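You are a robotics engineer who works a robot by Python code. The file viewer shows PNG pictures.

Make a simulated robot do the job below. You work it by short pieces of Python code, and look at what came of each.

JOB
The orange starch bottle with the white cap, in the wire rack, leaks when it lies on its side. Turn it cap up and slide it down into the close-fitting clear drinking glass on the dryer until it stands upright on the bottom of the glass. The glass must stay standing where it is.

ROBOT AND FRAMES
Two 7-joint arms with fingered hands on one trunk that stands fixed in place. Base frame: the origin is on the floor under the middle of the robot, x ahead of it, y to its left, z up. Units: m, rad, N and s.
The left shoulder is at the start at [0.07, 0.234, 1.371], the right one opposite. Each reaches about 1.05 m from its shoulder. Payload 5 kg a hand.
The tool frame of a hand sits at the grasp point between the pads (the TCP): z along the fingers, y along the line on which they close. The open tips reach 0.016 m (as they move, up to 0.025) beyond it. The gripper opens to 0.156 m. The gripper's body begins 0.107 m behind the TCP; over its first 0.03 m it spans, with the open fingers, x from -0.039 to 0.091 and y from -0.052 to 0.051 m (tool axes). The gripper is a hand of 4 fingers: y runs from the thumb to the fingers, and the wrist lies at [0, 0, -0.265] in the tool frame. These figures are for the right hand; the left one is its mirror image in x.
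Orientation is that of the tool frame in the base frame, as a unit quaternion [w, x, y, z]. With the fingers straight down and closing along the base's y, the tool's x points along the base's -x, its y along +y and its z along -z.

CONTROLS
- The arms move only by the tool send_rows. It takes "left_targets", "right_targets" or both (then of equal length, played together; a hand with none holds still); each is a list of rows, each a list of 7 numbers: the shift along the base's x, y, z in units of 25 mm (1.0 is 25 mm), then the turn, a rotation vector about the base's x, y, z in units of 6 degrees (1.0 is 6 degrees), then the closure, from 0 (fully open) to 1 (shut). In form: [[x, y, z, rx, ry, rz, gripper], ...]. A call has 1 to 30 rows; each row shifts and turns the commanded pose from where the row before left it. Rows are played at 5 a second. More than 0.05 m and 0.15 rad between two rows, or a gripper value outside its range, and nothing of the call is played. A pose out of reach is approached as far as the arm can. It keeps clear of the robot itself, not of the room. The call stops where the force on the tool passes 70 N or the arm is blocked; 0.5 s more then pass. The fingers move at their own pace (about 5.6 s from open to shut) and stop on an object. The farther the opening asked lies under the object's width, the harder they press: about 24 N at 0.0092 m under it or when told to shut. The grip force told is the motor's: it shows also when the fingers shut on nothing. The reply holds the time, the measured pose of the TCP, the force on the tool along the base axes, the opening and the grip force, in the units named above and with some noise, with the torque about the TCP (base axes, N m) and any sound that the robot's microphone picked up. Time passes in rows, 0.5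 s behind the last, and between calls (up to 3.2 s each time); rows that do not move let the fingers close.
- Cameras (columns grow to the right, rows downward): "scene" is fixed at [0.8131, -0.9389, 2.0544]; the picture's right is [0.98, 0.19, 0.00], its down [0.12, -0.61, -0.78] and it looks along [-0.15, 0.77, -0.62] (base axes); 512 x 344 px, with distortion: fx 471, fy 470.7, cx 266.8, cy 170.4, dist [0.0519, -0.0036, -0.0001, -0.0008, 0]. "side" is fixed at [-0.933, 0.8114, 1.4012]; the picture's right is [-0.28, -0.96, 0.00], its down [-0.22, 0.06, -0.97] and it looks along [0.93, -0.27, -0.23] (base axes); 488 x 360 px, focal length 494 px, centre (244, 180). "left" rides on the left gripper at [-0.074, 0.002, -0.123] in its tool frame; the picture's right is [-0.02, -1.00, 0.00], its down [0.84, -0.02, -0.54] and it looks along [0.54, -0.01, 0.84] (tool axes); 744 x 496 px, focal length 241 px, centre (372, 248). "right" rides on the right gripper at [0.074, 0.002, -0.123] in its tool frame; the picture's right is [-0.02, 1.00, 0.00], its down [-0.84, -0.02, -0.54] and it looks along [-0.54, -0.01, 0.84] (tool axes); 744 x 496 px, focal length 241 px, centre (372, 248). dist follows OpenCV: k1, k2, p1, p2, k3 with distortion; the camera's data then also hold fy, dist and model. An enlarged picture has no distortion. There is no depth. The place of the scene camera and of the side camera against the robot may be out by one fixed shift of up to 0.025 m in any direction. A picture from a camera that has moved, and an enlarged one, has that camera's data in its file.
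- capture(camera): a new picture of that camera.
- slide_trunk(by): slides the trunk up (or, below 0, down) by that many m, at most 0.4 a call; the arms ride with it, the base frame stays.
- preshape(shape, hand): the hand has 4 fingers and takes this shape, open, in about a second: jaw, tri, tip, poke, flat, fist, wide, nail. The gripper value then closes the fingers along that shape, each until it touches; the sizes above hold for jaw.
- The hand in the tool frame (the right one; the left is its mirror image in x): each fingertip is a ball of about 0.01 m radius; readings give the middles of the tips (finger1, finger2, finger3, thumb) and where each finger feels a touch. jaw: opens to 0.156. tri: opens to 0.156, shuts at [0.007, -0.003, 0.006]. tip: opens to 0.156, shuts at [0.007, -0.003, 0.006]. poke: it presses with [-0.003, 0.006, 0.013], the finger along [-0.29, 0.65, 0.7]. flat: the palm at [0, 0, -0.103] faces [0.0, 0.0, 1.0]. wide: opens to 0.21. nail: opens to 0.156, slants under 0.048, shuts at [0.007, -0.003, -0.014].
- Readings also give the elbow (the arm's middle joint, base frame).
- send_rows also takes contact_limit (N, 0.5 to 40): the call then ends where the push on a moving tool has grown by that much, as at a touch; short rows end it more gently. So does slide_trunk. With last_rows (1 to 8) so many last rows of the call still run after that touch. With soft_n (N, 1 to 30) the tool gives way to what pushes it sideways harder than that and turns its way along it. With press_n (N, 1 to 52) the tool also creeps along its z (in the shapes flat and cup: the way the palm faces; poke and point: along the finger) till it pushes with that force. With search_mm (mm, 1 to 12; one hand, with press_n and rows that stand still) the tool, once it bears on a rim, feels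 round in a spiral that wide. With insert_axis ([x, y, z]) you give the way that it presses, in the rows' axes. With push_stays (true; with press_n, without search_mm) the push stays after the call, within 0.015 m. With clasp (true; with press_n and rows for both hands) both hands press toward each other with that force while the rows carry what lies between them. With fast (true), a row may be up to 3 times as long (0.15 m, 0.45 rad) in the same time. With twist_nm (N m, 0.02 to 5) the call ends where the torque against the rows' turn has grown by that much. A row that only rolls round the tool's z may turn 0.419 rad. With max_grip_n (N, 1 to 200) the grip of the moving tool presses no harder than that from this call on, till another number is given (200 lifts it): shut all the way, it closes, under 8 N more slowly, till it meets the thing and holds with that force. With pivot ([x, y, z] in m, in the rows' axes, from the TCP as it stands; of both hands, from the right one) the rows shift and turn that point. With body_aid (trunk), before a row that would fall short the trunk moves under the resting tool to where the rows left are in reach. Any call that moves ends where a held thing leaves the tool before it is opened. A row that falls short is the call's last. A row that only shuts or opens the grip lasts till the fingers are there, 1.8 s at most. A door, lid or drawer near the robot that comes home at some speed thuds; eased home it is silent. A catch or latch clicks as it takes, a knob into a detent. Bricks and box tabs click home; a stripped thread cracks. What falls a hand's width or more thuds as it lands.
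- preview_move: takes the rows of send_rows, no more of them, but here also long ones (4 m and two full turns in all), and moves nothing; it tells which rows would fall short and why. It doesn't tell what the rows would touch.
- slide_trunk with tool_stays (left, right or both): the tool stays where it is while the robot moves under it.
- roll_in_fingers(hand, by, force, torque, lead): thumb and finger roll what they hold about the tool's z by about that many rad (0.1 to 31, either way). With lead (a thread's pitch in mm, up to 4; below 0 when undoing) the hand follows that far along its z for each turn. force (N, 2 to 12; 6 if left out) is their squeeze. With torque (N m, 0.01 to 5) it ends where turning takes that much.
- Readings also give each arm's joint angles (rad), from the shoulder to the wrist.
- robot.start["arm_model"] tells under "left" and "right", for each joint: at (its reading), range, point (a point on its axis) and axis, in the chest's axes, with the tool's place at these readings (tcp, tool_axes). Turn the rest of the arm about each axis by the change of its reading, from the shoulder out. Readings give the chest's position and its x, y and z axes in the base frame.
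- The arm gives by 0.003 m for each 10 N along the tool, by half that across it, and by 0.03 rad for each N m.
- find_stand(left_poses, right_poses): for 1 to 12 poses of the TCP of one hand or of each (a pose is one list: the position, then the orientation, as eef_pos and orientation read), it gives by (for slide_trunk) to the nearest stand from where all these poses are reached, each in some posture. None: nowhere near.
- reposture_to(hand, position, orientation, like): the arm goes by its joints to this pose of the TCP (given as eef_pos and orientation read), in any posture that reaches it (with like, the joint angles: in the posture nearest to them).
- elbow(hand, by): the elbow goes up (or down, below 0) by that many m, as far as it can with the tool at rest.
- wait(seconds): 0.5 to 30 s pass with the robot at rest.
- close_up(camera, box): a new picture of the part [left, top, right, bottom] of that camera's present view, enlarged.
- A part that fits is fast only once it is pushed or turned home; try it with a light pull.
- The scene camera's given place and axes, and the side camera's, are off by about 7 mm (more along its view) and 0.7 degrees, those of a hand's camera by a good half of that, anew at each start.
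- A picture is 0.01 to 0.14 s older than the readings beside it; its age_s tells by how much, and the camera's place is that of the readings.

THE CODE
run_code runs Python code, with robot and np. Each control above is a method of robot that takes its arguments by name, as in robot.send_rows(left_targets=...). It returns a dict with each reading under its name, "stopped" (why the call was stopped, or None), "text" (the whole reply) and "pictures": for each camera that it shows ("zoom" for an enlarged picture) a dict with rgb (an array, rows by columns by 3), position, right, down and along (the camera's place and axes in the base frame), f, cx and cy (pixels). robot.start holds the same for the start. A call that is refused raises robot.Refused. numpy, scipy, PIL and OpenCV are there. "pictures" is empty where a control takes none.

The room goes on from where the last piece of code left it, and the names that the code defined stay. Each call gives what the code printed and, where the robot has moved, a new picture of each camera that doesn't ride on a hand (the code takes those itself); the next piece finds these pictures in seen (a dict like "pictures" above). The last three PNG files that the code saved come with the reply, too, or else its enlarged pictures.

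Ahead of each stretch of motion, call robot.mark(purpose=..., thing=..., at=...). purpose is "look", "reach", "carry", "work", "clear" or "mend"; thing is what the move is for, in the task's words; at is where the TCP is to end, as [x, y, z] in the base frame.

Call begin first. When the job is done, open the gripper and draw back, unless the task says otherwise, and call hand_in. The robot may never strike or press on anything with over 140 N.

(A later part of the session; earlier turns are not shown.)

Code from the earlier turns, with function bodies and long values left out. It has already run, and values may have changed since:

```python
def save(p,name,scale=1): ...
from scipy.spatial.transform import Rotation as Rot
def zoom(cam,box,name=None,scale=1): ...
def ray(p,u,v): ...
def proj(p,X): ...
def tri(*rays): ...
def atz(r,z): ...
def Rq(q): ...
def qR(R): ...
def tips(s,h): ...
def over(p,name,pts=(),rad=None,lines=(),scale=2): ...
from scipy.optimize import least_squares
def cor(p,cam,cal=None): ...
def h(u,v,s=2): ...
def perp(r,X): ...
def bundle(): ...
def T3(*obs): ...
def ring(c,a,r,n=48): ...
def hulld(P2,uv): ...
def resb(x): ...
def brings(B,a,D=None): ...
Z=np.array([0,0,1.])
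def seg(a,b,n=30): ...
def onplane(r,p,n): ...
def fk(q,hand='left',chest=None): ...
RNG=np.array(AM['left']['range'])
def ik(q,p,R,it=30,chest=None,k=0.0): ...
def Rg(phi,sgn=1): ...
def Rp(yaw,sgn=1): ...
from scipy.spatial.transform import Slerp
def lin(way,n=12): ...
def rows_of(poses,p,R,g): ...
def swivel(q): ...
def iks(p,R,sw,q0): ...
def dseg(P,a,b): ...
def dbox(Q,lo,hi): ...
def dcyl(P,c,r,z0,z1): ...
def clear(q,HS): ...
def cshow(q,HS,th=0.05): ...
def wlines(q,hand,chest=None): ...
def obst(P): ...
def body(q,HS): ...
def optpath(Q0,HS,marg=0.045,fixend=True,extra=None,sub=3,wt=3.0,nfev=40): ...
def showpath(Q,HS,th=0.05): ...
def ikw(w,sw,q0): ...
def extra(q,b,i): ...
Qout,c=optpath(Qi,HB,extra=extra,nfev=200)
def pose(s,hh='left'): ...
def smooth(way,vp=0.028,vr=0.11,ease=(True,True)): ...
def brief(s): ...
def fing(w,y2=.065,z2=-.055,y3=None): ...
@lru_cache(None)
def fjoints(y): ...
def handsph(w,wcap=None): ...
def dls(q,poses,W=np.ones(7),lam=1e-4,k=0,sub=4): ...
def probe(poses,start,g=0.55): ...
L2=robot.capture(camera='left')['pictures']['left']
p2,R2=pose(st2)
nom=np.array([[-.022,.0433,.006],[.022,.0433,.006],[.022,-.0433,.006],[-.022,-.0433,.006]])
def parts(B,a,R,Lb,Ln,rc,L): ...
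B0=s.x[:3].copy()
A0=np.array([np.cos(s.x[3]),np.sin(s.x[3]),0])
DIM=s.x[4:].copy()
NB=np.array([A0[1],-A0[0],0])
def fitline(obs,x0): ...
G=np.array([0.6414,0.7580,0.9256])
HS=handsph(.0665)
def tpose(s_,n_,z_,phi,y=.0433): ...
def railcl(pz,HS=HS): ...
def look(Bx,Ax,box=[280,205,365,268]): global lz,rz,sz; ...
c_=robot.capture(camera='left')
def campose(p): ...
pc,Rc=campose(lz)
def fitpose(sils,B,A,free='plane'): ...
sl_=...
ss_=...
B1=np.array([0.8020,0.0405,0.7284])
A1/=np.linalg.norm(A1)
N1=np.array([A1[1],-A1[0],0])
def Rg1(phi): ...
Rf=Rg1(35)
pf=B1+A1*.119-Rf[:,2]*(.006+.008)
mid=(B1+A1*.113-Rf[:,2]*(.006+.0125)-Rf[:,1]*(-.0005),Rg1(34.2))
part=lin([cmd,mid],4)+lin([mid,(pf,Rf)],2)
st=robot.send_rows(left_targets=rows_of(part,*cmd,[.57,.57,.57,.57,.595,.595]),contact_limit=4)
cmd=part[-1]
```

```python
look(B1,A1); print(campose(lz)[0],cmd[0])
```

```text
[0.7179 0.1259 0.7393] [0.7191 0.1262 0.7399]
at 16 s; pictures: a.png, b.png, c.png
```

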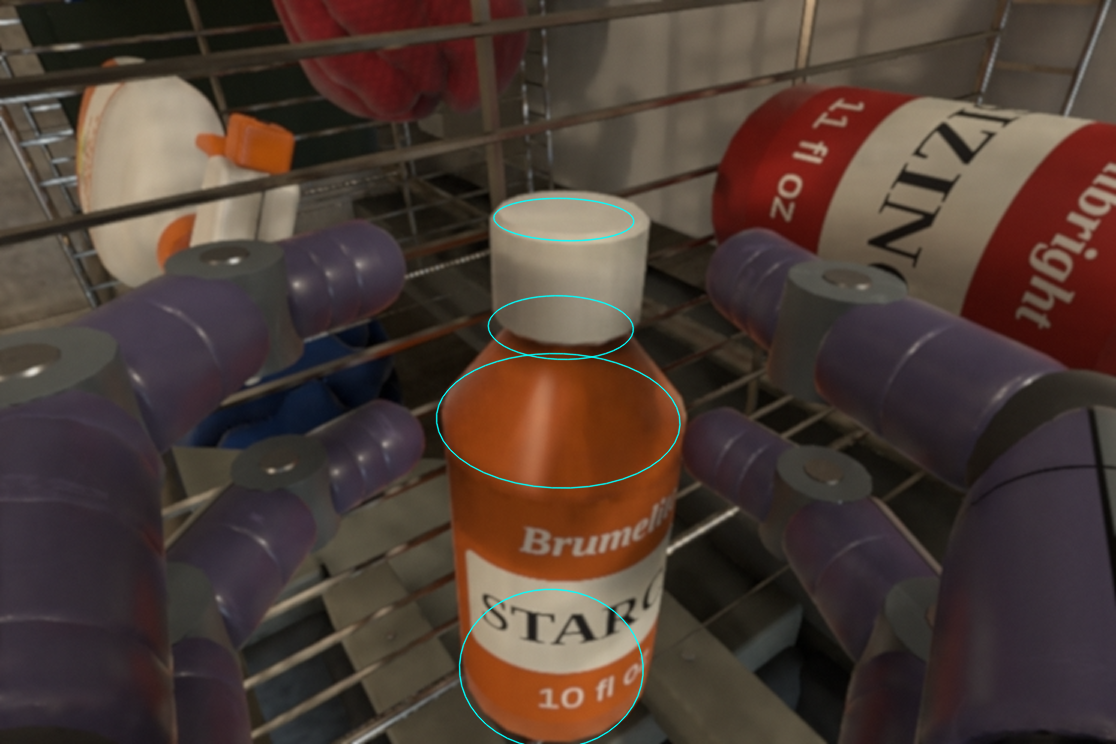

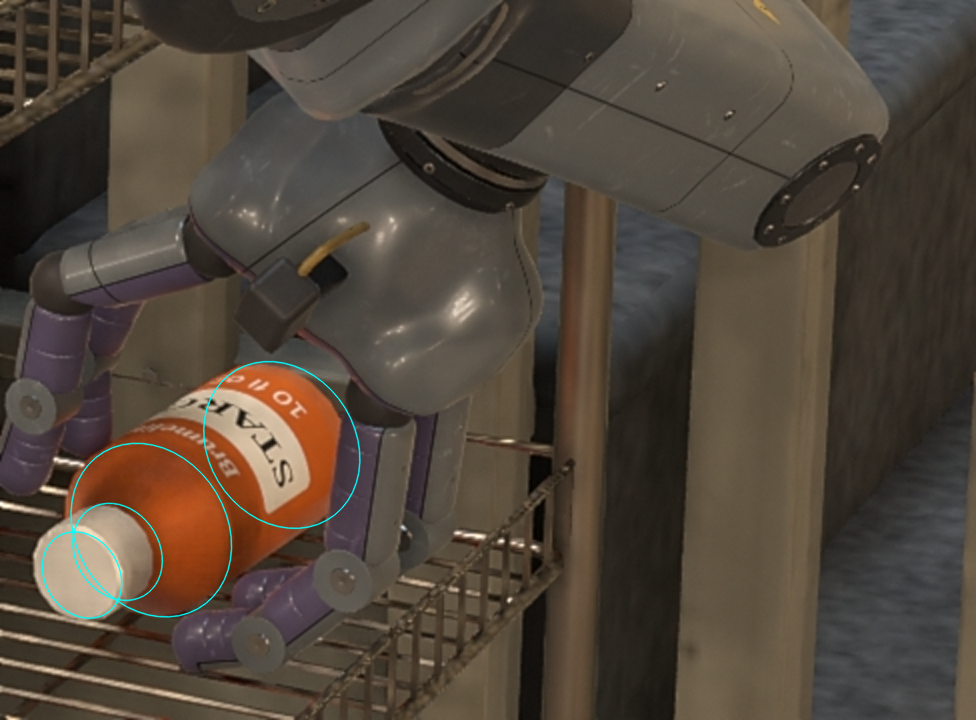

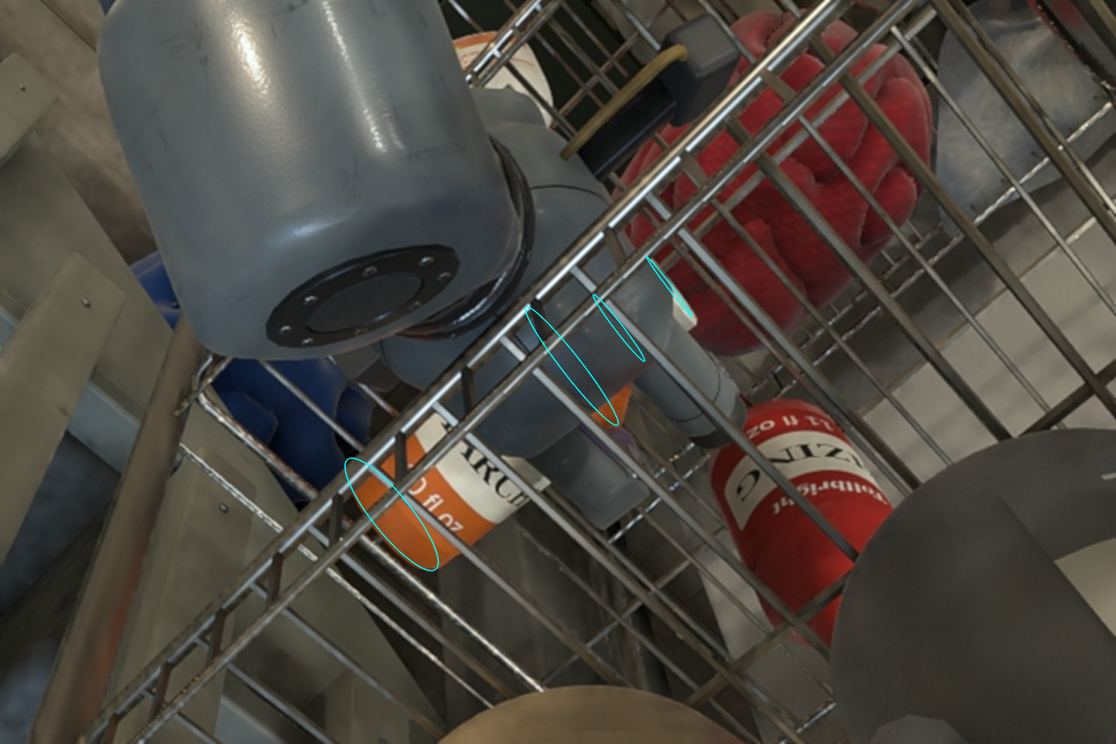

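```python
st=robot.send_rows(left_targets=[[0,0,0,0,0,0,1.0]]*3)
brief(st)
look(B1,A1,box=[270,205,355,268])
```

```text
stopped: None t 18.1
  left_eef_pos [0.718, 0.1245, 0.7401]
  left_orientation [-0.27, 0.866, -0.401, 0.128]
  left_force [0.6, -0.6, 0.8]
  left_mean force [0.17, 0.18, 0.19]
  left_moment [-0.01, -0.01, 0.03]
  left_gripper_width 0.037
  left_grasp_force 24.0
  left_shape jaw
  left_fingertips [[-0.0226, 0.0182, 0.0047], [0.0219, 0.0321, 0.006], [0.0217, -0.0376, 0.0065], [-0.0219, -0.0221, 0.0052]]
  left_touch [[-0.0224, 0.0125, 0.0071], [0.0214, 0.0247, 0.007], [0.0224, -0.032, 0.0075], [-0.022, -0.0167, 0.0083]]
  left_joint angles [0.665, 0.243, -1.314, 1.084, 0.131, -1.262, -1.323]
  left_elbow [0.296, 0.2878, 1.1027]
  chest position [0.0006, -0.0005, 1.3723]
  swivel 50 ["left joints allow a turn about the tool's z of: [2.269, -4.014]"]
at 18 s; pictures: scene, side, a.png, b.png, c.png
```

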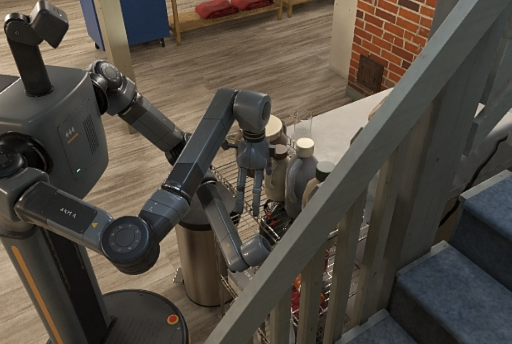

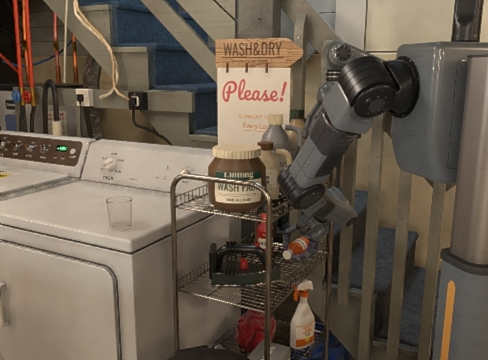

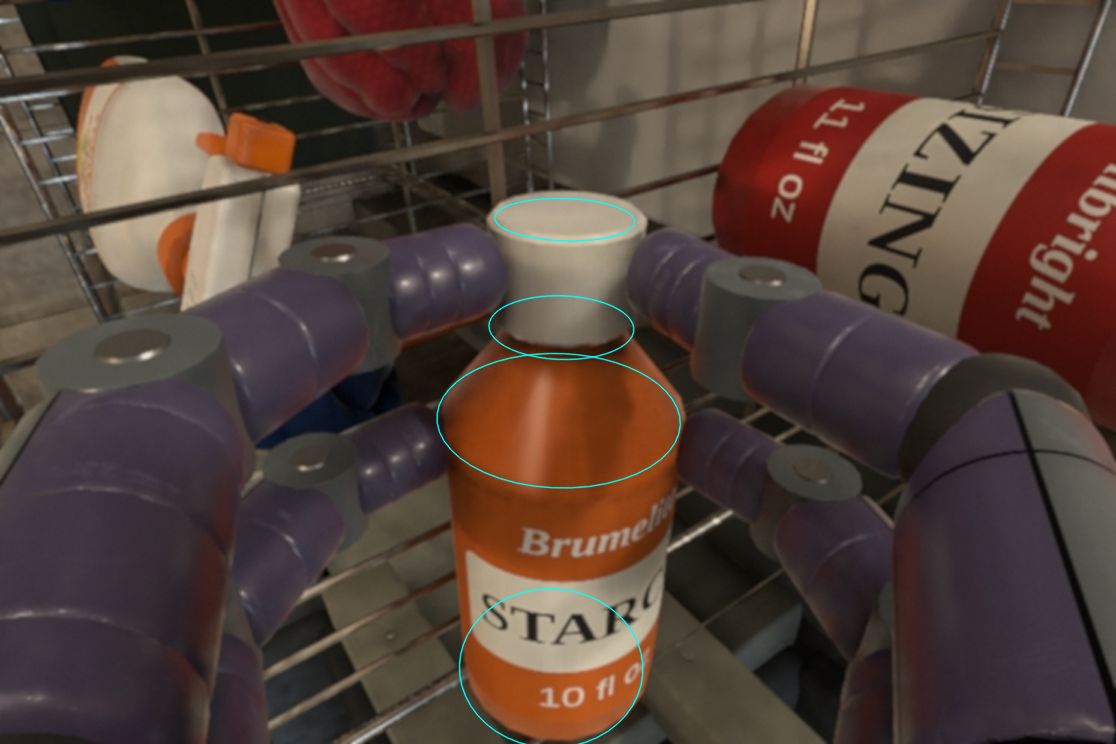

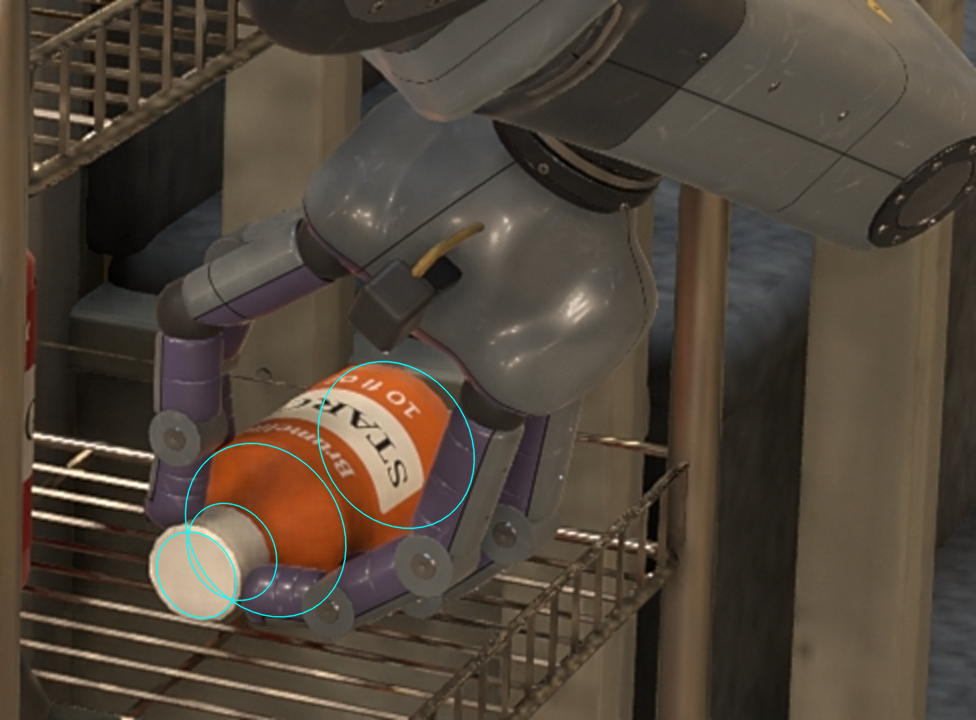

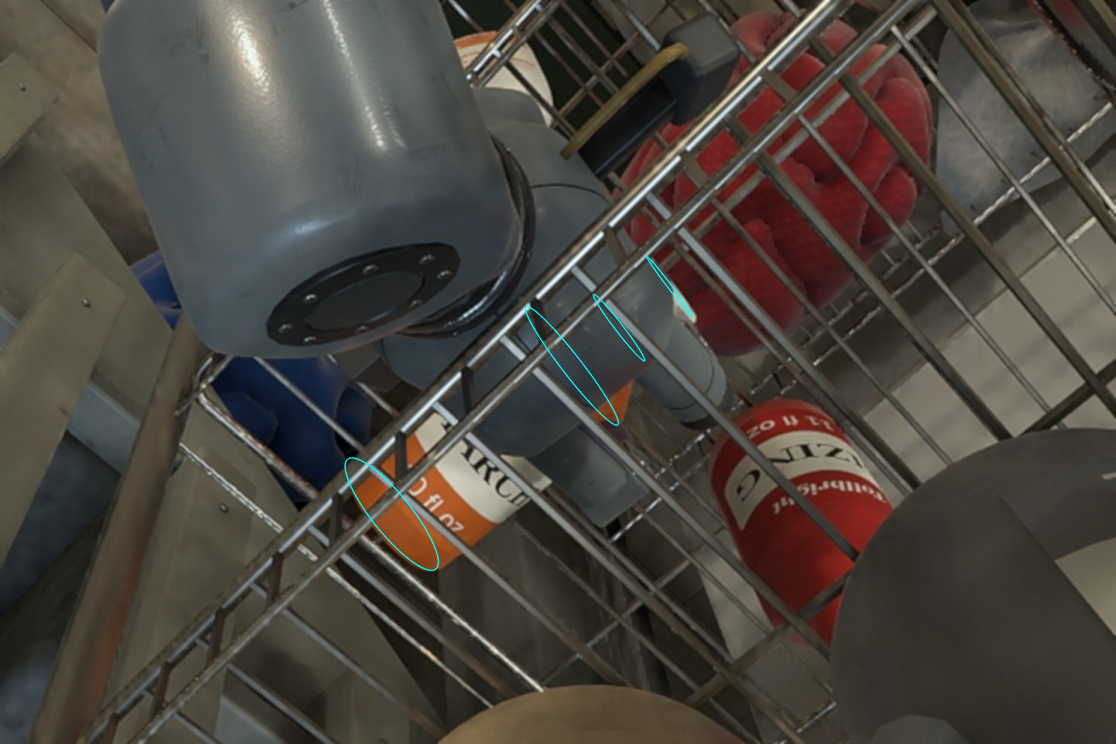

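```python
lz_grip=lz; sz_grip=sz
BOT=np.array([[.119-s_,-.0025,.014,.0305] for s_ in(.03,.05,.075,.1)]+[[.119-.008,-.0025+.023*np.cos(a_),.014+.023*np.sin(a_),.009] for a_ in np.arange(8)*np.pi/4]+[[-.02,-.002,.014,.019]])
HB=np.vstack([handsph(.05,.021),BOT])
lift=[(pf-N1*n_+Z*z_,Rg1(ph)) for n_,z_,ph in ((.0015,.004,35),(.006,.013,35),(.014,.025,35),(.025,.038,35),(.040,.051,35),(.055,.061,35))]
ql=dls(st['left_joint angles'],lift)
for q in ql: print(cshow(q,HB,.04))
out1=(pf-N1*.12+Z*.09+A1*.01,Rg1(36)); q1=dls(ql[-1],[out1])[-1]; print(cshow(q1,HB))
YAW=28
qa,e=iks(G+Z*(0.081+0.119+0.035)-Rp(YAW)[:,2]*.014,Rp(YAW),70,[-.5,.9,0.4,1.5,-1.2,-.4,-2.3]); print(e)
Qi=Qout.copy(); Qi[0]=q1; Qi[-1]=qa
Qo,c=optpath(Qi,HB,marg=.05,extra=extra,nfev=250);print(c);showpath(Qo,HB)
```

```text
{'top': (0.011, 28), 'floor': (0.004, 95), 'rail': (0.01, 81), 'hoop': (0.023, 2)}
{'top': (0.011, 28), 'floor': (0.013, 95), 'rail': (0.015, 82), 'hoop': (0.021, 2)}
{'top': (0.011, 29), 'floor': (0.025, 95), 'rail': (0.019, 84), 'hoop': (0.019, 2)}
{'top': (0.016, 29), 'floor': (0.038, 95), 'rail': (0.022, 86), 'hoop': (0.017, 2)}
{'top': (0.021, 34), 'rail': (0.029, 86), 'hoop': (0.017, 2)}
{'top': (0.022, 34), 'rail': (0.035, 88), 'hoop': (0.017, 2)}
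{'top': (0.046, 2), 'hoop': (0.024, 2)}
2.1684378702816866e-12
1.2858252360447424
[ 0.58  0.32 -1.32  1.54  0.05 -1.63 -1.25] p [0.62 0.06 0.83] z [ 0.45  0.38 -0.81] cap [-0.65  0.76 -0.  ] sw 45 {'top': (0.046, 2), 'hoop': (0.024, 2)}
[ 0.27  0.4  -1.14  1.75 -0.32 -1.41 -1.65] p [0.59 0.04 0.84] z [ 0.64  0.19 -0.74] cap [-0.29  0.96 -0.  ] sw 32 {}
[ 0.09  0.49 -1.04  1.89 -0.55 -1.12 -1.92] p [0.58 0.03 0.88] z [ 0.79 -0.01 -0.61] cap [0.05 1.   0.05] sw 28 {}
[-0.09  0.58 -0.91  2.01 -0.74 -0.79 -2.11] p [0.56 0.02 0.93] z [ 0.87 -0.22 -0.44] cap [0.32 0.93 0.17] sw 27 {}
[-0.26  0.67 -0.74  2.11 -0.87 -0.46 -2.21] p [0.54 0.01 0.99] z [ 0.86 -0.43 -0.28] cap [0.5  0.82 0.29] sw 30 {}
[-0.41  0.74 -0.53  2.21 -0.95 -0.12 -2.23] p [0.51 0.02 1.05] z [ 0.77 -0.61 -0.16] cap [0.62 0.68 0.39] sw 37 {}
[-0.54  0.81 -0.28  2.31 -1.01  0.21 -2.21] p [0.48 0.02 1.12] z [ 0.63 -0.78 -0.08] cap [0.7  0.51 0.51] sw 46 {}
[-0.6   0.83 -0.    2.39 -1.04  0.45 -2.15] p [0.46 0.05 1.2 ] z [ 0.53 -0.85 -0.04] cap [0.66 0.38 0.64] sw 52 {}
[-0.66  0.77  0.32  2.39 -0.95  0.71 -2.09] p [0.46 0.12 1.26] z [ 0.48 -0.88 -0.02] cap [0.65 0.34 0.68] sw 54 {}
[-0.68  0.7   0.51  2.33 -0.81  0.74 -2.03] p [0.49 0.21 1.3 ] z [ 0.61 -0.79  0.08] cap [0.6  0.52 0.61] sw 53 {}
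[-0.64  0.7   0.58  2.23 -0.78  0.54 -1.96] p [0.56 0.32 1.31] z [ 0.82 -0.57  0.12] cap [0.42 0.72 0.55] sw 53 {}
[-0.61  0.73  0.62  2.12 -0.8   0.32 -1.91] p [0.61 0.43 1.32] z [ 0.95 -0.29  0.14] cap [0.18 0.84 0.51] sw 53 {}
[-0.58  0.77  0.61  1.99 -0.83  0.09 -1.95] p [0.63 0.54 1.3 ] z [0.99 0.   0.13] cap [-0.07  0.83  0.55] sw 55 {}
[-0.6   0.85  0.57  1.81 -1.01 -0.1  -2.21] p [0.64 0.65 1.23] z [0.96 0.26 0.04] cap [-0.16  0.48  0.86] sw 61 {}
[-0.61  0.95  0.5   1.59 -1.18 -0.29 -2.45] p [0.63 0.75 1.16] z [0.88 0.47 0.  ] cap [ 0. -0.  1.] sw 70 {}
at 18 s; pictures: none, as the robot has not moved
```

```python
Rn=fk(Qo[1])[1]; sl=Slerp([0,1],Rot.from_matrix([Rg1(35),Rn]))
legC=lift+[(pf-N1*.075+Z*.072,sl(.08).as_matrix()),(pf-N1*.097+Z*.082,sl(.22).as_matrix()),(pf-N1*.113+Z*.088,sl(.36).as_matrix()),(pf-N1*.122+Z*.091,sl(.45).as_matrix())]
for q in dls(st['left_joint angles'],legC)[5:]: print(cshow(q,HB,.04))
pv=robot.preview_move(left_targets=rows_of(legC,*cmd,1))['text']; print(pv)
assert pv.startswith('every') and min(min(v[0] for v in clear(q,HB).values()) for q in dls(st['left_joint angles'],legC)[1:])>.009
robot.mark(purpose='carry',thing='orange starch bottle',at=[float(v) for v in legC[-1][0]])
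st=robot.send_rows(left_targets=rows_of(legC,*cmd,1)); cmd=legC[-1]
brief(st); print(cmd[0],cshow(st['left_joint angles'],HB))
def inhand(pz): return pz[0]+pz[1]@np.array([.119,-.0025,.014]),-pz[1][:,0]
look(*inhand(pose(st)),box=[280,170,420,273])
```

```text
{'top': (0.022, 34), 'rail': (0.035, 88), 'hoop': (0.017, 2)}
{'top': (0.024, 38), 'hoop': (0.018, 2)}
{'top': (0.031, 38), 'hoop': (0.019, 2)}
{'hoop': (0.02, 2)}
{'hoop': (0.021, 2)}
every row is in reach
left fingertips at the last pose, as now bent (base frame): [[0.604, 0.06, 0.815], [0.617, 0.017, 0.806], [0.665, 0.044, 0.849], [0.632, 0.076, 0.841]]
stopped: None t 20.5
  left_eef_pos [0.6247, 0.0467, 0.8296]
  left_orientation [-0.28, 0.817, -0.477, 0.164]
  left_force [0.5, 0.6, -2.3]
  left_moment [0.14, 0.15, -0.01]
  left_gripper_width 0.037
  left_grasp_force 23.7
  left_shape jaw
  left_fingertips [[-0.0226, 0.0182, 0.0047], [0.0219, 0.0321, 0.006], [0.0217, -0.0376, 0.0065], [-0.0219, -0.0221, 0.0052]]
  left_touch [[-0.0227, 0.0128, 0.0066], [0.022, 0.0261, 0.0069], [0.0229, -0.0327, 0.0086], [-0.0222, -0.017, 0.0076]]
  left_joint angles [0.592, 0.37, -1.37, 1.592, 0.007, -1.531, -1.349]
  left_elbow [0.2653, 0.33, 1.0929]
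  chest position [0.0008, -0.0005, 1.3723]
  swivel 48 ["left joints allow a turn about the tool's z of: [2.443, -3.491]"]
[0.6259 0.0475 0.8309] {'top': (0.044, 3), 'hoop': (0.021, 2)}
at 21 s; pictures: scene, side, a.png, b.png, c.png
```

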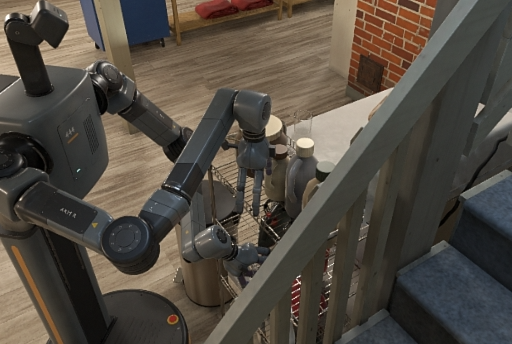

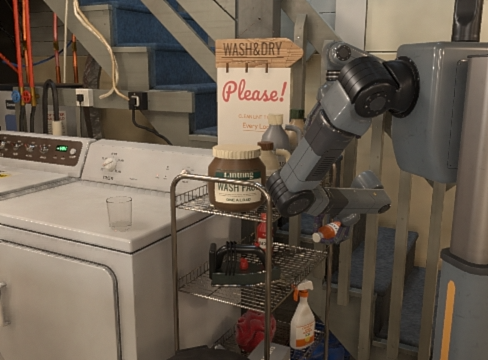

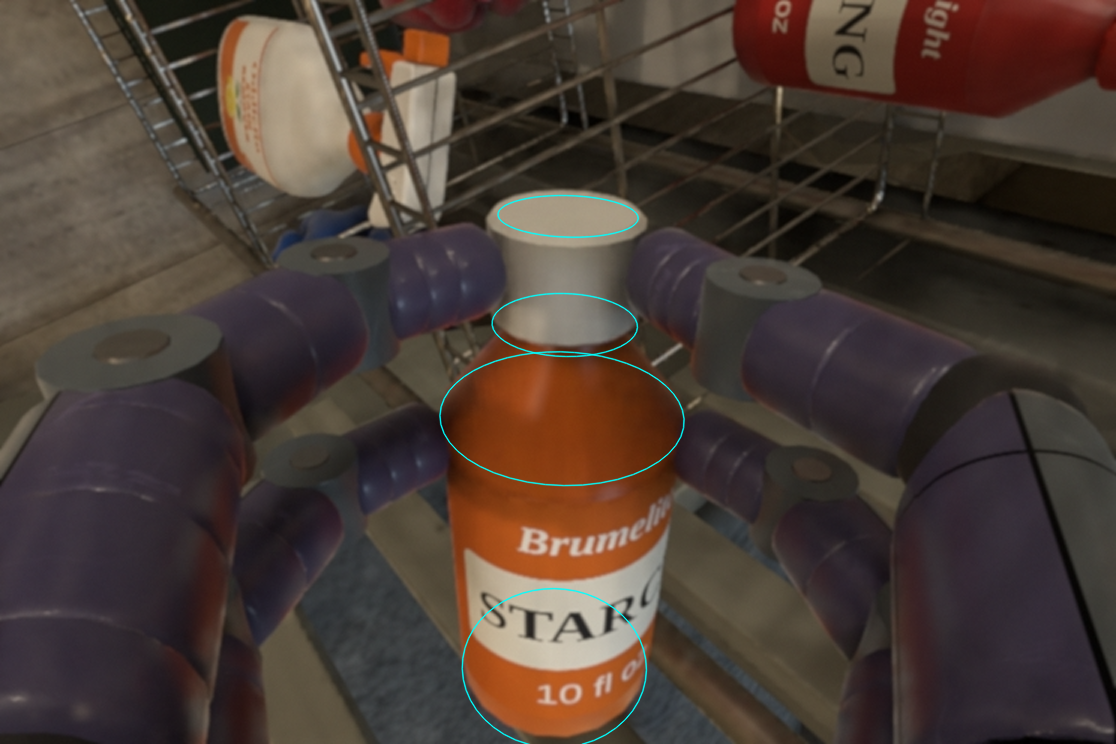

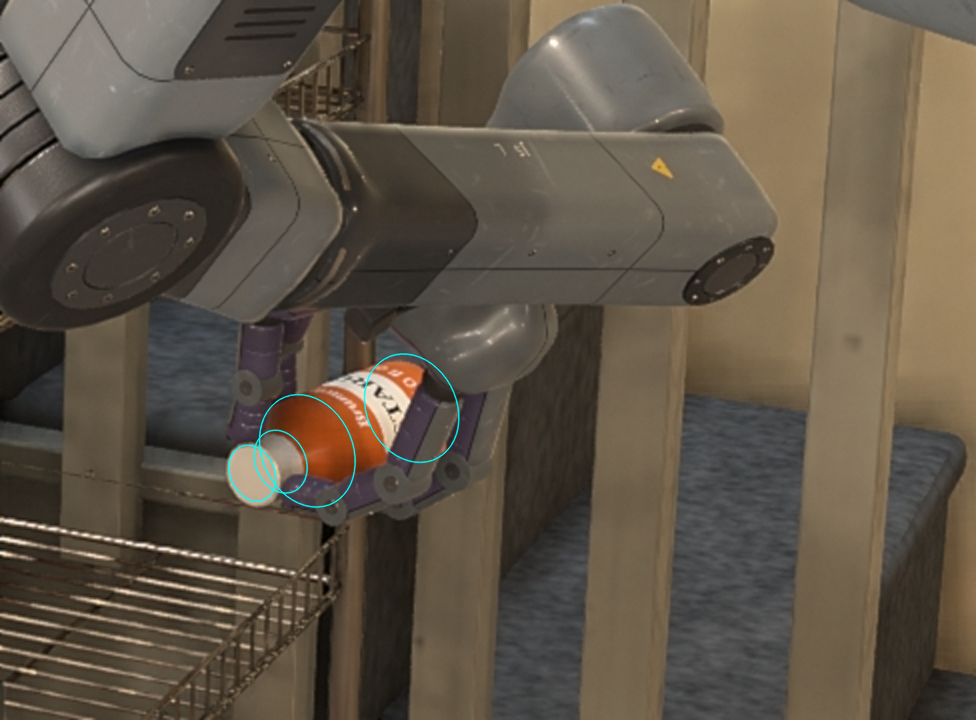

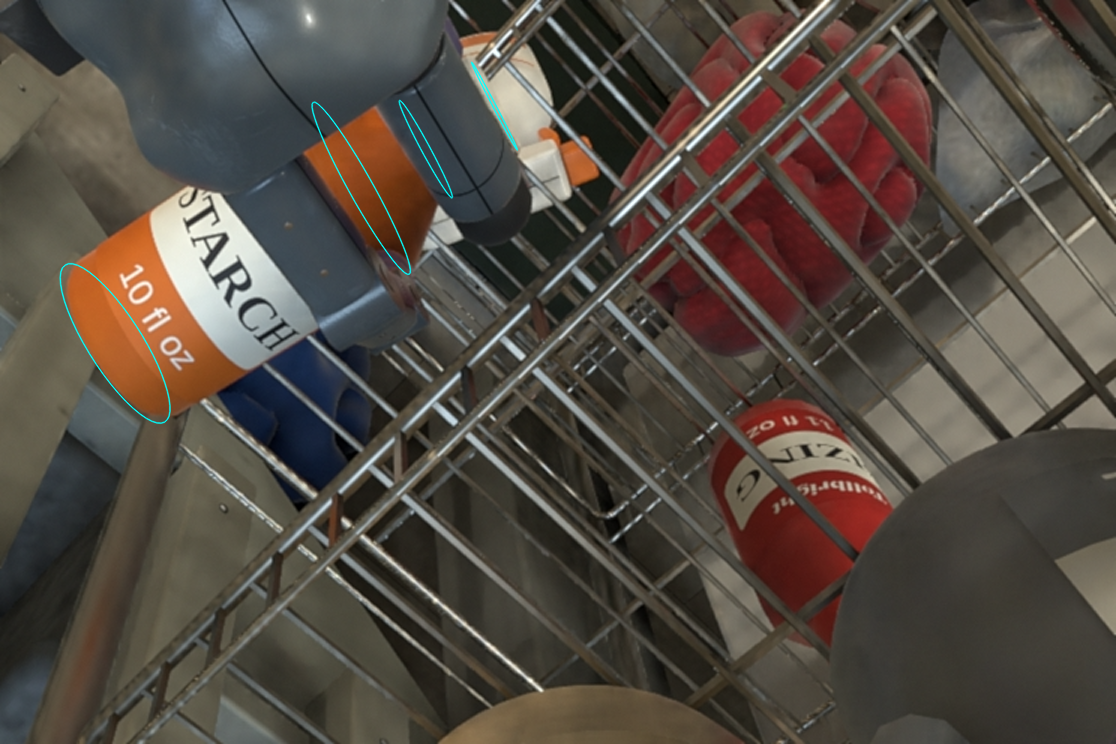

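```python
qn=np.array(st['left_joint angles'])
def nullv(q):
    p0,_,pts,axs=fk(q); J=np.vstack([np.cross(axs,p0-pts).T,0.3*axs.T]); return np.linalg.svd(J)[2][-1]
def optpath2(Q0,HS,pend,marg=0.05,sub=3,wt=3.0,nfev=200):
    n=len(Q0)
    def full(x): return np.vstack([Q0[:1],x.reshape(-1,7)])
    def segres(qa,qb,i):
        B=[body(qa+(qb-qa)*t,HS) for t in np.linspace(0,1,sub+1)]
        P=np.vstack([b[0] for b in B[1:]]); r=np.concatenate([b[1] for b in B[1:]])
        o=obst(P); mg=marg if i>0 else .025
        c=np.concatenate([np.maximum(0,mg-(v-r).reshape(sub,-1).min(1)) for v in o.values()])
        nv=nullv((qa+qb)/2); p,R=B[-1][2:]
        e=np.concatenate([p-pend[0],.3*Rot.from_matrix(R@pend[1].T).as_rotvec()])*(30 if i==n-2 else 0)
        up=-R[2,0]
        return np.concatenate([(qb-qa)*[1,1,.8,1,.6,.6,.4],wt*(p-B[0][2]),25*c,4*nv*(nv@(qb-qa)),e,[.2*(1-up),3*max(0,-up),3*max(0,qb[3]-2.33),2*max(0,-2.5-qb[6])],.5*Rot.from_matrix(R@B[0][3].T).as_rotvec()])
    def res(x):
        Q=full(x); return np.concatenate([segres(Q[i],Q[i+1],i) for i in range(n-1)])
    m=len(segres(Q0[0],Q0[1],0)); sp=np.zeros((m*(n-1),7*(n-1)))
    for j in range(n-1): sp[m*j:m*(j+2),7*j:7*j+7]=1
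    lo=np.tile(RNG[:,0]+.12,n-1);hi=np.tile(RNG[:,1]-.12,n-1)
    s=least_squares(res,np.clip(Q0[1:].ravel(),lo+1e-3,hi-1e-3),bounds=(lo,hi),jac_sparsity=sp,max_nfev=nfev)
    return full(s.x),s.cost
Rh=Rp(YAW); ph=G+Z*(.081+.03)-Rh@np.array([.119,-.0025,.014])
Qi=Qo.copy(); Qi[0]=qn
Qo2,c=optpath2(Qi,HB,(ph,Rh)); print(c); showpath(Qo2,HB)
wayD=[cmd]+[fk(q)[:2] for q in Qo2[1:-1]]+[(ph,Rh)]
legD=smooth(wayD,vp=.028,vr=.115); print(len(legD)); qq=dls(qn,legD); showpath(qq[2::3],HB);showpath(qq[-1:],HB)
print(probe(legD,cmd,1))
```

```text
1.8732326668469046
[ 0.59  0.37 -1.37  1.59  0.01 -1.53 -1.35] p [0.63 0.05 0.83] z [ 0.54  0.3  -0.79] cap [-0.49  0.87 -0.  ] sw 48 {'top': (0.044, 3), 'hoop': (0.021, 2)}
[ 0.51  0.55 -1.4   1.89  0.03 -1.43 -1.56] p [0.55 0.03 0.83] z [ 0.52  0.1  -0.85] cap [-0.19  0.98 -0.  ] sw 49 {'hoop': (0.038, 3)}
[ 0.49  0.74 -1.48  2.07 -0.1  -1.18 -1.77] p [0.51 0.01 0.86] z [ 0.6  -0.14 -0.78] cap [ 0.21  0.98 -0.02] sw 53 {}
[ 0.5   0.93 -1.48  2.13 -0.31 -0.71 -1.89] p [ 0.52 -0.01  0.92] z [ 0.65 -0.46 -0.6 ] cap [ 0.57  0.82 -0.02] sw 63 {}
[ 0.37  1.05 -1.3   2.14 -0.66 -0.3  -1.73] p [ 0.51 -0.03  0.99] z [ 0.6  -0.7  -0.38] cap [ 0.76  0.66 -0.  ] sw 66 {}
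[ 0.08  1.08 -0.92  2.21 -0.93 -0.06 -1.65] p [ 0.49 -0.03  1.06] z [ 0.56 -0.79 -0.25] cap [0.83 0.55 0.12] sw 63 {'hoop': (0.049, 9)}
[-0.21  1.08 -0.53  2.29 -0.96  0.16 -1.86] p [ 0.47 -0.01  1.12] z [ 0.5  -0.85 -0.17] cap [0.84 0.42 0.35] sw 62 {}
[-0.45  1.04 -0.14  2.36 -0.88  0.4  -2.08] p [0.46 0.03 1.19] z [ 0.43 -0.9  -0.09] cap [0.77 0.32 0.55] sw 62 {}
[-0.67  0.9   0.26  2.37 -0.8   0.67 -2.2 ] p [0.46 0.1  1.24] z [ 0.42 -0.91 -0.02] cap [0.69 0.3  0.66] sw 60 {'rarm': (0.049, 102)}
[-0.7   0.77  0.51  2.34 -0.76  0.73 -2.21] p [0.49 0.19 1.3 ] z [ 0.57 -0.82  0.06] cap [0.54 0.42 0.73] sw 57 {}
[-0.64  0.76  0.63  2.24 -0.78  0.57 -2.19] p [0.55 0.31 1.34] z [ 0.78 -0.61  0.1 ] cap [0.32 0.54 0.78] sw 55 {}
[-0.59  0.79  0.68  2.1  -0.87  0.37 -2.23] p [0.61 0.43 1.35] z [ 0.94 -0.33  0.13] cap [0.07 0.54 0.84] sw 54 {}
[-0.55  0.81  0.66  1.95 -0.98  0.17 -2.31] p [0.64 0.55 1.32] z [ 0.99 -0.03  0.12] cap [-0.1   0.43  0.9 ] sw 55 {}
[-0.56  0.83  0.6   1.78 -1.11 -0.02 -2.41] p [0.64 0.65 1.24] z [0.97 0.23 0.05] cap [-0.1   0.22  0.97] sw 59 {}
[-0.54  0.88  0.5   1.58 -1.21 -0.22 -2.51] p [0.63 0.75 1.16] z [0.88 0.47 0.  ] cap [-0.  0.  1.] sw 64 {}
55
[ 0.55  0.5  -1.41  1.81  0.04 -1.47 -1.47] p [0.57 0.03 0.83] z [ 0.53  0.16 -0.83] cap [-0.29  0.96 -0.  ] sw 50 {'top': (0.048, 3), 'hoop': (0.028, 3)}
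[ 0.54  0.66 -1.5   2.01 -0.01 -1.31 -1.65] p [0.52 0.02 0.84] z [ 0.56 -0.03 -0.83] cap [ 0.04  1.   -0.02] sw 53 {'hoop': (0.043, 4)}
[ 0.57  0.81 -1.57  2.1  -0.16 -1.05 -1.78] p [0.51 0.   0.87] z [ 0.63 -0.24 -0.73] cap [ 0.34  0.94 -0.02] sw 59 {'hoop': (0.048, 4)}
[ 0.58  0.95 -1.56  2.13 -0.34 -0.68 -1.82] p [ 0.52 -0.01  0.92] z [ 0.65 -0.49 -0.58] cap [ 0.59  0.81 -0.02] sw 67 {}
[ 0.43  1.07 -1.35  2.14 -0.74 -0.29 -1.62] p [ 0.51 -0.03  0.99] z [ 0.6  -0.71 -0.37] cap [ 0.76  0.65 -0.  ] sw 69 {'hoop': (0.043, 8)}
[ 0.01  1.08 -0.81  2.21 -1.11  0.01 -1.51] p [ 0.49 -0.02  1.07] z [ 0.55 -0.81 -0.23] cap [0.84 0.52 0.16] sw 63 {'hoop': (0.042, 9)}
[-0.32  1.02 -0.34  2.31 -1.05  0.29 -1.85] p [0.47 0.   1.15] z [ 0.47 -0.87 -0.14] cap [0.82 0.38 0.43] sw 59 {'hoop': (0.048, 10)}
[-0.53  0.94  0.03  2.36 -0.93  0.55 -2.07] p [0.46 0.05 1.21] z [ 0.42 -0.91 -0.06] cap [0.74 0.3  0.6 ] sw 58 {'hoop': (0.047, 11)}
[-0.66  0.82  0.33  2.36 -0.85  0.75 -2.17] p [0.46 0.12 1.26] z [ 0.44 -0.9  -0.  ] cap [0.66 0.32 0.69] sw 57 {'jar': (0.049, 12)}
[-0.67  0.74  0.49  2.34 -0.81  0.76 -2.17] p [0.49 0.19 1.3 ] z [ 0.56 -0.83  0.05] cap [0.55 0.42 0.73] sw 54 {}
[-0.63  0.72  0.58  2.28 -0.82  0.68 -2.15] p [0.53 0.26 1.33] z [ 0.7  -0.71  0.09] cap [0.42 0.5  0.76] sw 53 {}
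[-0.59  0.74  0.64  2.21 -0.86  0.57 -2.15] p [0.57 0.33 1.34] z [ 0.82 -0.56  0.11] cap [0.27 0.55 0.79] sw 52 {}
[-0.56  0.76  0.67  2.12 -0.92  0.44 -2.17] p [0.6  0.4  1.35] z [ 0.91 -0.38  0.13] cap [0.12 0.55 0.83] sw 52 {}
[-0.54  0.77  0.68  2.03 -0.99  0.3  -2.2 ] p [0.62 0.48 1.34] z [ 0.97 -0.19  0.14] cap [-0.02  0.5   0.86] sw 52 {}
[-0.53  0.79  0.66  1.93 -1.07  0.17 -2.25] p [0.64 0.56 1.31] z [0.99 0.   0.12] cap [-0.11  0.41  0.91] sw 54 {}
[-0.54  0.81  0.63  1.82 -1.16  0.05 -2.3 ] p [0.65 0.62 1.26] z [0.98 0.16 0.07] cap [-0.11  0.28  0.95] sw 57 {}
[-0.58  0.87  0.58  1.71 -1.22 -0.09 -2.35] p [0.64 0.69 1.21] z [0.95 0.32 0.02] cap [-0.07  0.14  0.99] sw 62 {}
[-0.6   0.93  0.51  1.6  -1.22 -0.25 -2.42] p [0.63 0.75 1.16] z [0.89 0.45 0.  ] cap [-0.01  0.02  1.  ] sw 68 {}
[-0.59  0.93  0.49  1.58 -1.22 -0.26 -2.43] p [0.63 0.75 1.16] z [0.88 0.47 0.  ] cap [-0. -0.  1.] sw 69 {}
Traceback (most recent call last):
  File "code38", line 29, in <module>
    print(probe(legD,cmd,1))
          ~~~~~^^^^^^^^^^^^
  File "code23", line 7, in probe
    out.append((a_,robot.preview_move(left_targets=rows_of(sub+ex,*start,g))['text'].split('\n')[0]))
                   ~~~~~~~~~~~~~~~~~~^^^^^^^^^^^^^^^^^^^^^^^^^^^^^^^^^^^^^^^
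Refused: the rows must be a list of 1 to 30 entries
at 21 s; pictures: scene, side
```

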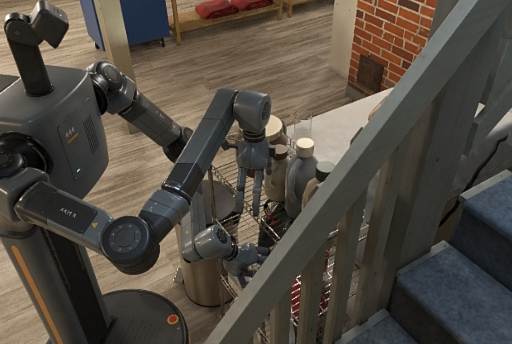

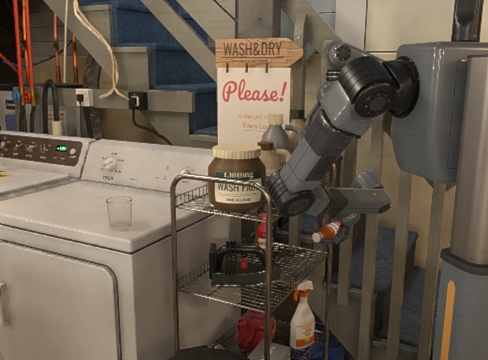

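```python
def optpath2(Q0,HS,pend,marg=0.055,sub=3,wt=3.0,nfev=200):
    n=len(Q0)
    def full(x): return np.vstack([Q0[:1],x.reshape(-1,7)])
    def segres(qa,qb,i):
        qs=[qa+(qb-qa)*t for t in np.linspace(0,1,sub+1)]
        B=[body(q,HS) for q in qs]
        P=np.vstack([b[0] for b in B[1:]]); r=np.concatenate([b[1] for b in B[1:]])
        o=obst(P); mg=marg if i>0 else .025
        c=np.concatenate([np.maximum(0,mg-(v-r).reshape(sub,-1).min(1)) for v in o.values()])
        nv=nullv((qa+qb)/2); p,R=B[-1][2:]
        e=np.concatenate([p-pend[0],.3*Rot.from_matrix(R@pend[1].T).as_rotvec()])*(30 if i==n-2 else 0)
        up=-R[2,0]
        sg=[(2 if i<n-3 else .4)*max(0,.85-np.hypot(np.cos(q[4]),1.5*np.sin(q[5]))) for q in qs[1:]]
        return np.concatenate([(qb-qa)*[1,1,.8,1,.6,.6,.4],wt*(p-B[0][2]),25*c,4*nv*(nv@(qb-qa)),e,sg,[.17*(1-up),2*max(0,-up),3*max(0,qb[3]-2.33),2*max(0,-2.55-qb[6])],.5*Rot.from_matrix(R@B[0][3].T).as_rotvec()])
    def res(x):
        Q=full(x); return np.concatenate([segres(Q[i],Q[i+1],i) for i in range(n-1)])
    m=len(segres(Q0[0],Q0[1],0)); sp=np.zeros((m*(n-1),7*(n-1)))
    for j in range(n-1): sp[m*j:m*(j+2),7*j:7*j+7]=1
    lo=np.tile(RNG[:,0]+.12,n-1);hi=np.tile(RNG[:,1]-.12,n-1)
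    s=least_squares(res,np.clip(Q0[1:].ravel(),lo+1e-3,hi-1e-3),bounds=(lo,hi),jac_sparsity=sp,max_nfev=nfev)
    return full(s.x),s.cost
YAW=32
Rh=Rp(YAW); ph=G+Z*(.081+.03)-Rh@np.array([.119,-.0025,.014])
Qo3,c=optpath2(Qo2,HB,(ph,Rh)); print(c); showpath(Qo3,HB)
wayD=[cmd]+[fk(q)[:2] for q in Qo3[1:-1]]+[(ph,Rh)]
legD=smooth(wayD,vp=.028,vr=.115); print(len(legD))
for dsw in (-8,0,8,16):
    qs_,_=iks(*fk(qn)[:2],swivel(qn)+dsw,qn); qq=dls(qs_,legD)
    print(dsw,[min(v[0] for v in clear(q,HB).values()) for q in qq[::2]],qq[27].round(2),qq[-1].round(2),np.abs(np.diff(qq,axis=0)).max().round(2))
print(probe(wayD[1:],cmd,1))
```

```text
2.0026760128460004
[ 0.59  0.37 -1.37  1.59  0.01 -1.53 -1.35] p [0.63 0.05 0.83] z [ 0.54  0.3  -0.79] cap [-0.49  0.87 -0.  ] sw 48 {'top': (0.044, 3), 'hoop': (0.021, 2)}
[ 0.49  0.56 -1.4   1.91  0.03 -1.44 -1.55] p [0.53 0.02 0.83] z [ 0.51  0.09 -0.86] cap [-0.19  0.98 -0.01] sw 48 {'hoop': (0.043, 3)}
[ 0.48  0.74 -1.48  2.1  -0.06 -1.19 -1.79] p [ 0.5  -0.    0.86] z [ 0.57 -0.17 -0.8 ] cap [ 0.23  0.97 -0.04] sw 53 {}
[ 0.52  0.94 -1.48  2.16 -0.21 -0.69 -1.98] p [ 0.51 -0.02  0.92] z [ 0.61 -0.51 -0.61] cap [ 0.62  0.79 -0.04] sw 63 {}
[ 0.38  1.06 -1.29  2.18 -0.51 -0.25 -1.88] p [ 0.5  -0.04  0.99] z [ 0.55 -0.74 -0.39] cap [ 0.8   0.6  -0.02] sw 67 {}
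[ 0.09  1.12 -0.92  2.24 -0.61  0.02 -1.85] p [ 0.48 -0.03  1.07] z [ 0.48 -0.84 -0.24] cap [ 0.87  0.5  -0.  ] sw 66 {}
[-0.2   1.14 -0.55  2.32 -0.65  0.2  -2.07] p [ 0.47 -0.    1.13] z [ 0.44 -0.89 -0.14] cap [0.88 0.39 0.26] sw 66 {}
[-0.45  1.14 -0.16  2.38 -0.65  0.39 -2.27] p [0.46 0.03 1.2 ] z [ 0.38 -0.92 -0.08] cap [0.79 0.28 0.55] sw 68 {}
[-0.72  1.03  0.26  2.39 -0.69  0.63 -2.36] p [0.45 0.09 1.24] z [ 0.37 -0.93 -0.05] cap [0.67 0.22 0.71] sw 67 {}
[-0.79  0.83  0.52  2.35 -0.62  0.74 -2.35] p [0.48 0.19 1.29] z [ 0.52 -0.85  0.06] cap [0.56 0.4  0.73] sw 62 {}
[-0.71  0.82  0.65  2.23 -0.6   0.59 -2.31] p [0.55 0.3  1.34] z [ 0.75 -0.65  0.12] cap [0.35 0.54 0.76] sw 59 {}
[-0.65  0.85  0.7   2.08 -0.65  0.4  -2.34] p [0.61 0.43 1.35] z [ 0.91 -0.39  0.13] cap [0.13 0.57 0.81] sw 58 {}
[-0.61  0.89  0.69  1.93 -0.71  0.21 -2.39] p [0.64 0.55 1.33] z [ 0.99 -0.1   0.1 ] cap [-0.03  0.53  0.85] sw 59 {}
[-0.64  0.93  0.58  1.8  -0.85 -0.12 -2.47] p [0.65 0.66 1.24] z [0.97 0.24 0.01] cap [-0.09  0.31  0.94] sw 65 {}
[-0.61  0.97  0.44  1.62 -1.01 -0.41 -2.59] p [0.63 0.75 1.16] z [ 0.85  0.53 -0.  ] cap [-0.  0.  1.] sw 71 {}
57
-8 [0.041, 0.055, 0.065, 0.068, 0.066, 0.066, 0.06, 0.057, 0.058, 0.059, 0.061, 0.058, 0.057, 0.054, 0.058, 0.055, 0.06, 0.06, 0.056, 0.062, 0.064, 0.063, 0.06, 0.069, 0.094, 0.079, 0.077, 0.069, 0.069] [-0.8   0.99  0.37  2.39 -0.64  0.68 -2.41] [-0.57  0.94  0.43  1.62 -1.01 -0.39 -2.64] 0.19
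0 [0.025, 0.03, 0.042, 0.048, 0.049, 0.053, 0.055, 0.051, 0.047, 0.05, 0.053, 0.053, 0.051, 0.052, 0.054, 0.055, 0.06, 0.06, 0.056, 0.062, 0.064, 0.063, 0.06, 0.069, 0.094, 0.079, 0.077, 0.069, 0.069] [-0.74  0.94  0.34  2.38 -0.73  0.72 -2.33] [-0.65  1.02  0.44  1.62 -1.02 -0.44 -2.54] 0.17
8 [0.01, 0.014, 0.026, 0.033, 0.037, 0.042, 0.046, 0.041, 0.035, 0.041, 0.047, 0.047, 0.047, 0.051, 0.05, 0.055, 0.058, 0.06, 0.056, 0.062, 0.064, 0.063, 0.06, 0.069, 0.094, 0.079, 0.077, 0.069, 0.069] [-0.68  0.88  0.32  2.37 -0.81  0.76 -2.27] [-0.74  1.1   0.45  1.62 -1.01 -0.49 -2.45] 0.25
16 [0.006, 0.006, 0.015, 0.025, 0.027, 0.034, 0.038, 0.033, 0.023, 0.035, 0.043, 0.044, 0.045, 0.048, 0.047, 0.052, 0.056, 0.06, 0.056, 0.062, 0.064, 0.063, 0.06, 0.069, 0.094, 0.079, 0.077, 0.069, 0.069] [-0.64  0.82  0.31  2.36 -0.89  0.81 -2.21] [-0.84  1.16  0.49  1.62 -1.   -0.54 -2.37] 0.4
[(0, 'every row is in reach'), (2.4, 'left hand would fall short: row 16, 17, 18 (row 16: joint 1, 7 at its end (1 is at the shoulder); short by 0.001 m and 0.401 rad; another posture of the arm reaches the last pose; with body_aid the robot looks for a place from which the rows are in reach)'), (-2.4, 'every row is in reach')]
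at 21 s; pictures: scene, side
```

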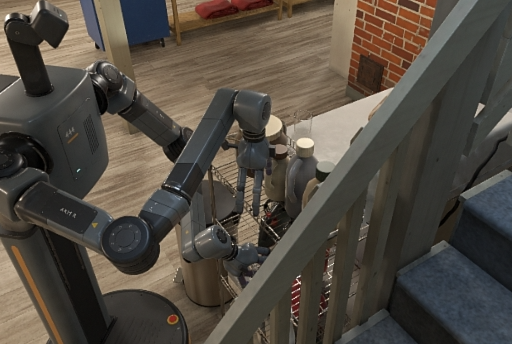

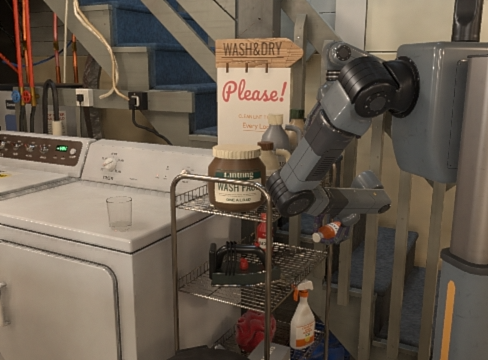

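```python
legD1=smooth(wayD[:9],vp=.03,vr=.118); print(len(legD1))
qq=dls(qn,legD1); m=[min(v[0] for v in clear(q,HB).values()) for q in qq]; print(m,qq[-1])
rws=rows_of(legD1,*cmd,1); pv=robot.preview_move(left_targets=rws)['text']; print(pv)
assert pv.startswith('every') and min(m)>.02 and min(m[6:])>.04
robot.mark(purpose='carry',thing='orange starch bottle',at=[float(v) for v in ph])
st=robot.send_rows(left_targets=rws); cmd=legD1[-1]
brief(st); print(cmd[0],cshow(st['left_joint angles'],HB,.07))
```

```text
27
[0.025, 0.027, 0.03, 0.036, 0.044, 0.048, 0.048, 0.048, 0.049, 0.052, 0.055, 0.056, 0.055, 0.052, 0.051, 0.047, 0.048, 0.049, 0.052, 0.053, 0.053, 0.052, 0.053, 0.051, 0.052, 0.052, 0.052] [-0.6955  0.9957  0.2499  2.3805 -0.7361  0.6541 -2.3171]
every row is in reach
left fingertips at the last pose, as now bent (base frame): [[0.475, 0.092, 1.238], [0.455, 0.085, 1.198], [0.41, 0.064, 1.247], [0.448, 0.079, 1.268]]
stopped: None t 26.4
  left_eef_pos [0.4494, 0.0852, 1.2367]
  left_orientation [0.383, 0.149, 0.708, -0.574]
  left_force [0.0, 0.1, -3.9]
  left_moment [0.09, -0.11, -0.02]
  left_gripper_width 0.037
  left_grasp_force 24.2
  left_shape jaw
  left_fingertips [[-0.0226, 0.0182, 0.0047], [0.0219, 0.0321, 0.006], [0.0217, -0.0376, 0.0065], [-0.0213, -0.023, 0.0051]]
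  left_touch [[-0.0218, 0.0122, 0.0066], [0.0217, 0.0266, 0.0073], [0.0219, -0.0321, 0.0074], [-0.0222, -0.0175, 0.0081]]
  left_joint angles [-0.675, 0.977, 0.232, 2.382, -0.766, 0.653, -2.306]
  left_elbow [-0.0245, 0.5301, 1.2023]
  chest position [0.0006, -0.0003, 1.3713]
  swivel 64 ["left joints allow a turn about the tool's z of: [1.047, -5.76]"]
[0.4476 0.0869 1.2368] {'hoop': (0.053, 12), 'jar': (0.058, 12), 'rarm': (0.052, 102)}
at 26 s; pictures: scene, side
```

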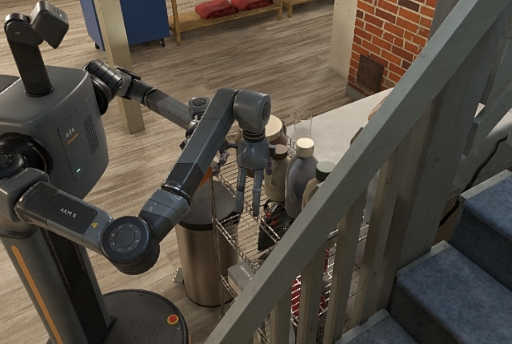

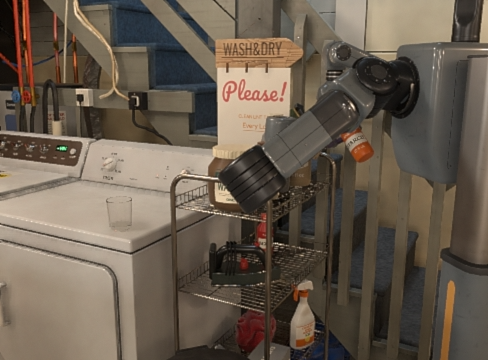

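```python
_ob2=obst
def obst(P):
    o=_ob2(P); o['glass']=dcyl(P,G[:2],.041,.913,1.007); return o
legD2=smooth(wayD[8:],vp=.03,vr=.118); print(len(legD2))
qq=dls(st['left_joint angles'],legD2); m=[min(v[0] for v in clear(q,HB).values()) for q in qq]; print(m,qq[-1])
rws=rows_of(legD2,*cmd,1); pv=robot.preview_move(left_targets=rws)['text']; print(pv)
assert pv.startswith('every') and min(m)>.025 and min(m[:-4])>.04
st=robot.send_rows(left_targets=rws); cmd=legD2[-1]
brief(st); print(cmd[0],cshow(st['left_joint angles'],HB,.07))
```

```text
29
[0.052, 0.053, 0.055, 0.056, 0.054, 0.058, 0.061, 0.062, 0.055, 0.055, 0.059, 0.062, 0.063, 0.064, 0.065, 0.063, 0.06, 0.062, 0.064, 0.073, 0.086, 0.094, 0.082, 0.073, 0.075, 0.064, 0.046, 0.034, 0.029] [-0.6712  1.0382  0.4392  1.6157 -1.0183 -0.4526 -2.5113]
every row is in reach
left fingertips at the last pose, as now bent (base frame): [[0.621, 0.77, 1.177], [0.615, 0.782, 1.133], [0.652, 0.722, 1.133], [0.644, 0.735, 1.177]]
stopped: None t 33.1
  left_eef_pos [0.6276, 0.7532, 1.1564]
  left_orientation [0.679, -0.194, 0.681, 0.195]
  left_force [-0.5, 0.4, -3.1]
  left_moment [-0.03, 0.05, 0.02]
  left_gripper_width 0.037
  left_grasp_force 23.8
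  left_shape jaw
  left_fingertips [[-0.0226, 0.0182, 0.0047], [0.0221, 0.0319, 0.0053], [0.0217, -0.0376, 0.0065], [-0.0224, -0.0242, 0.0061]]
  left_touch [[-0.0217, 0.0115, 0.0072], [0.022, 0.0261, 0.0075], [0.0219, -0.0319, 0.0073], [-0.0217, -0.0181, 0.0072]]
  left_joint angles [-0.695, 1.052, 0.449, 1.625, -1.0, -0.464, -2.513]
  left_elbow [-0.0144, 0.5457, 1.2283]
  chest position [0.0009, 0.0003, 1.3714]
  swivel 77 ["left joints allow a turn about the tool's z of: [0.698, -6.283]"]
[0.6282 0.7527 1.1556] {'glass': (0.03, 97)}
at 33 s; pictures: scene, side
```

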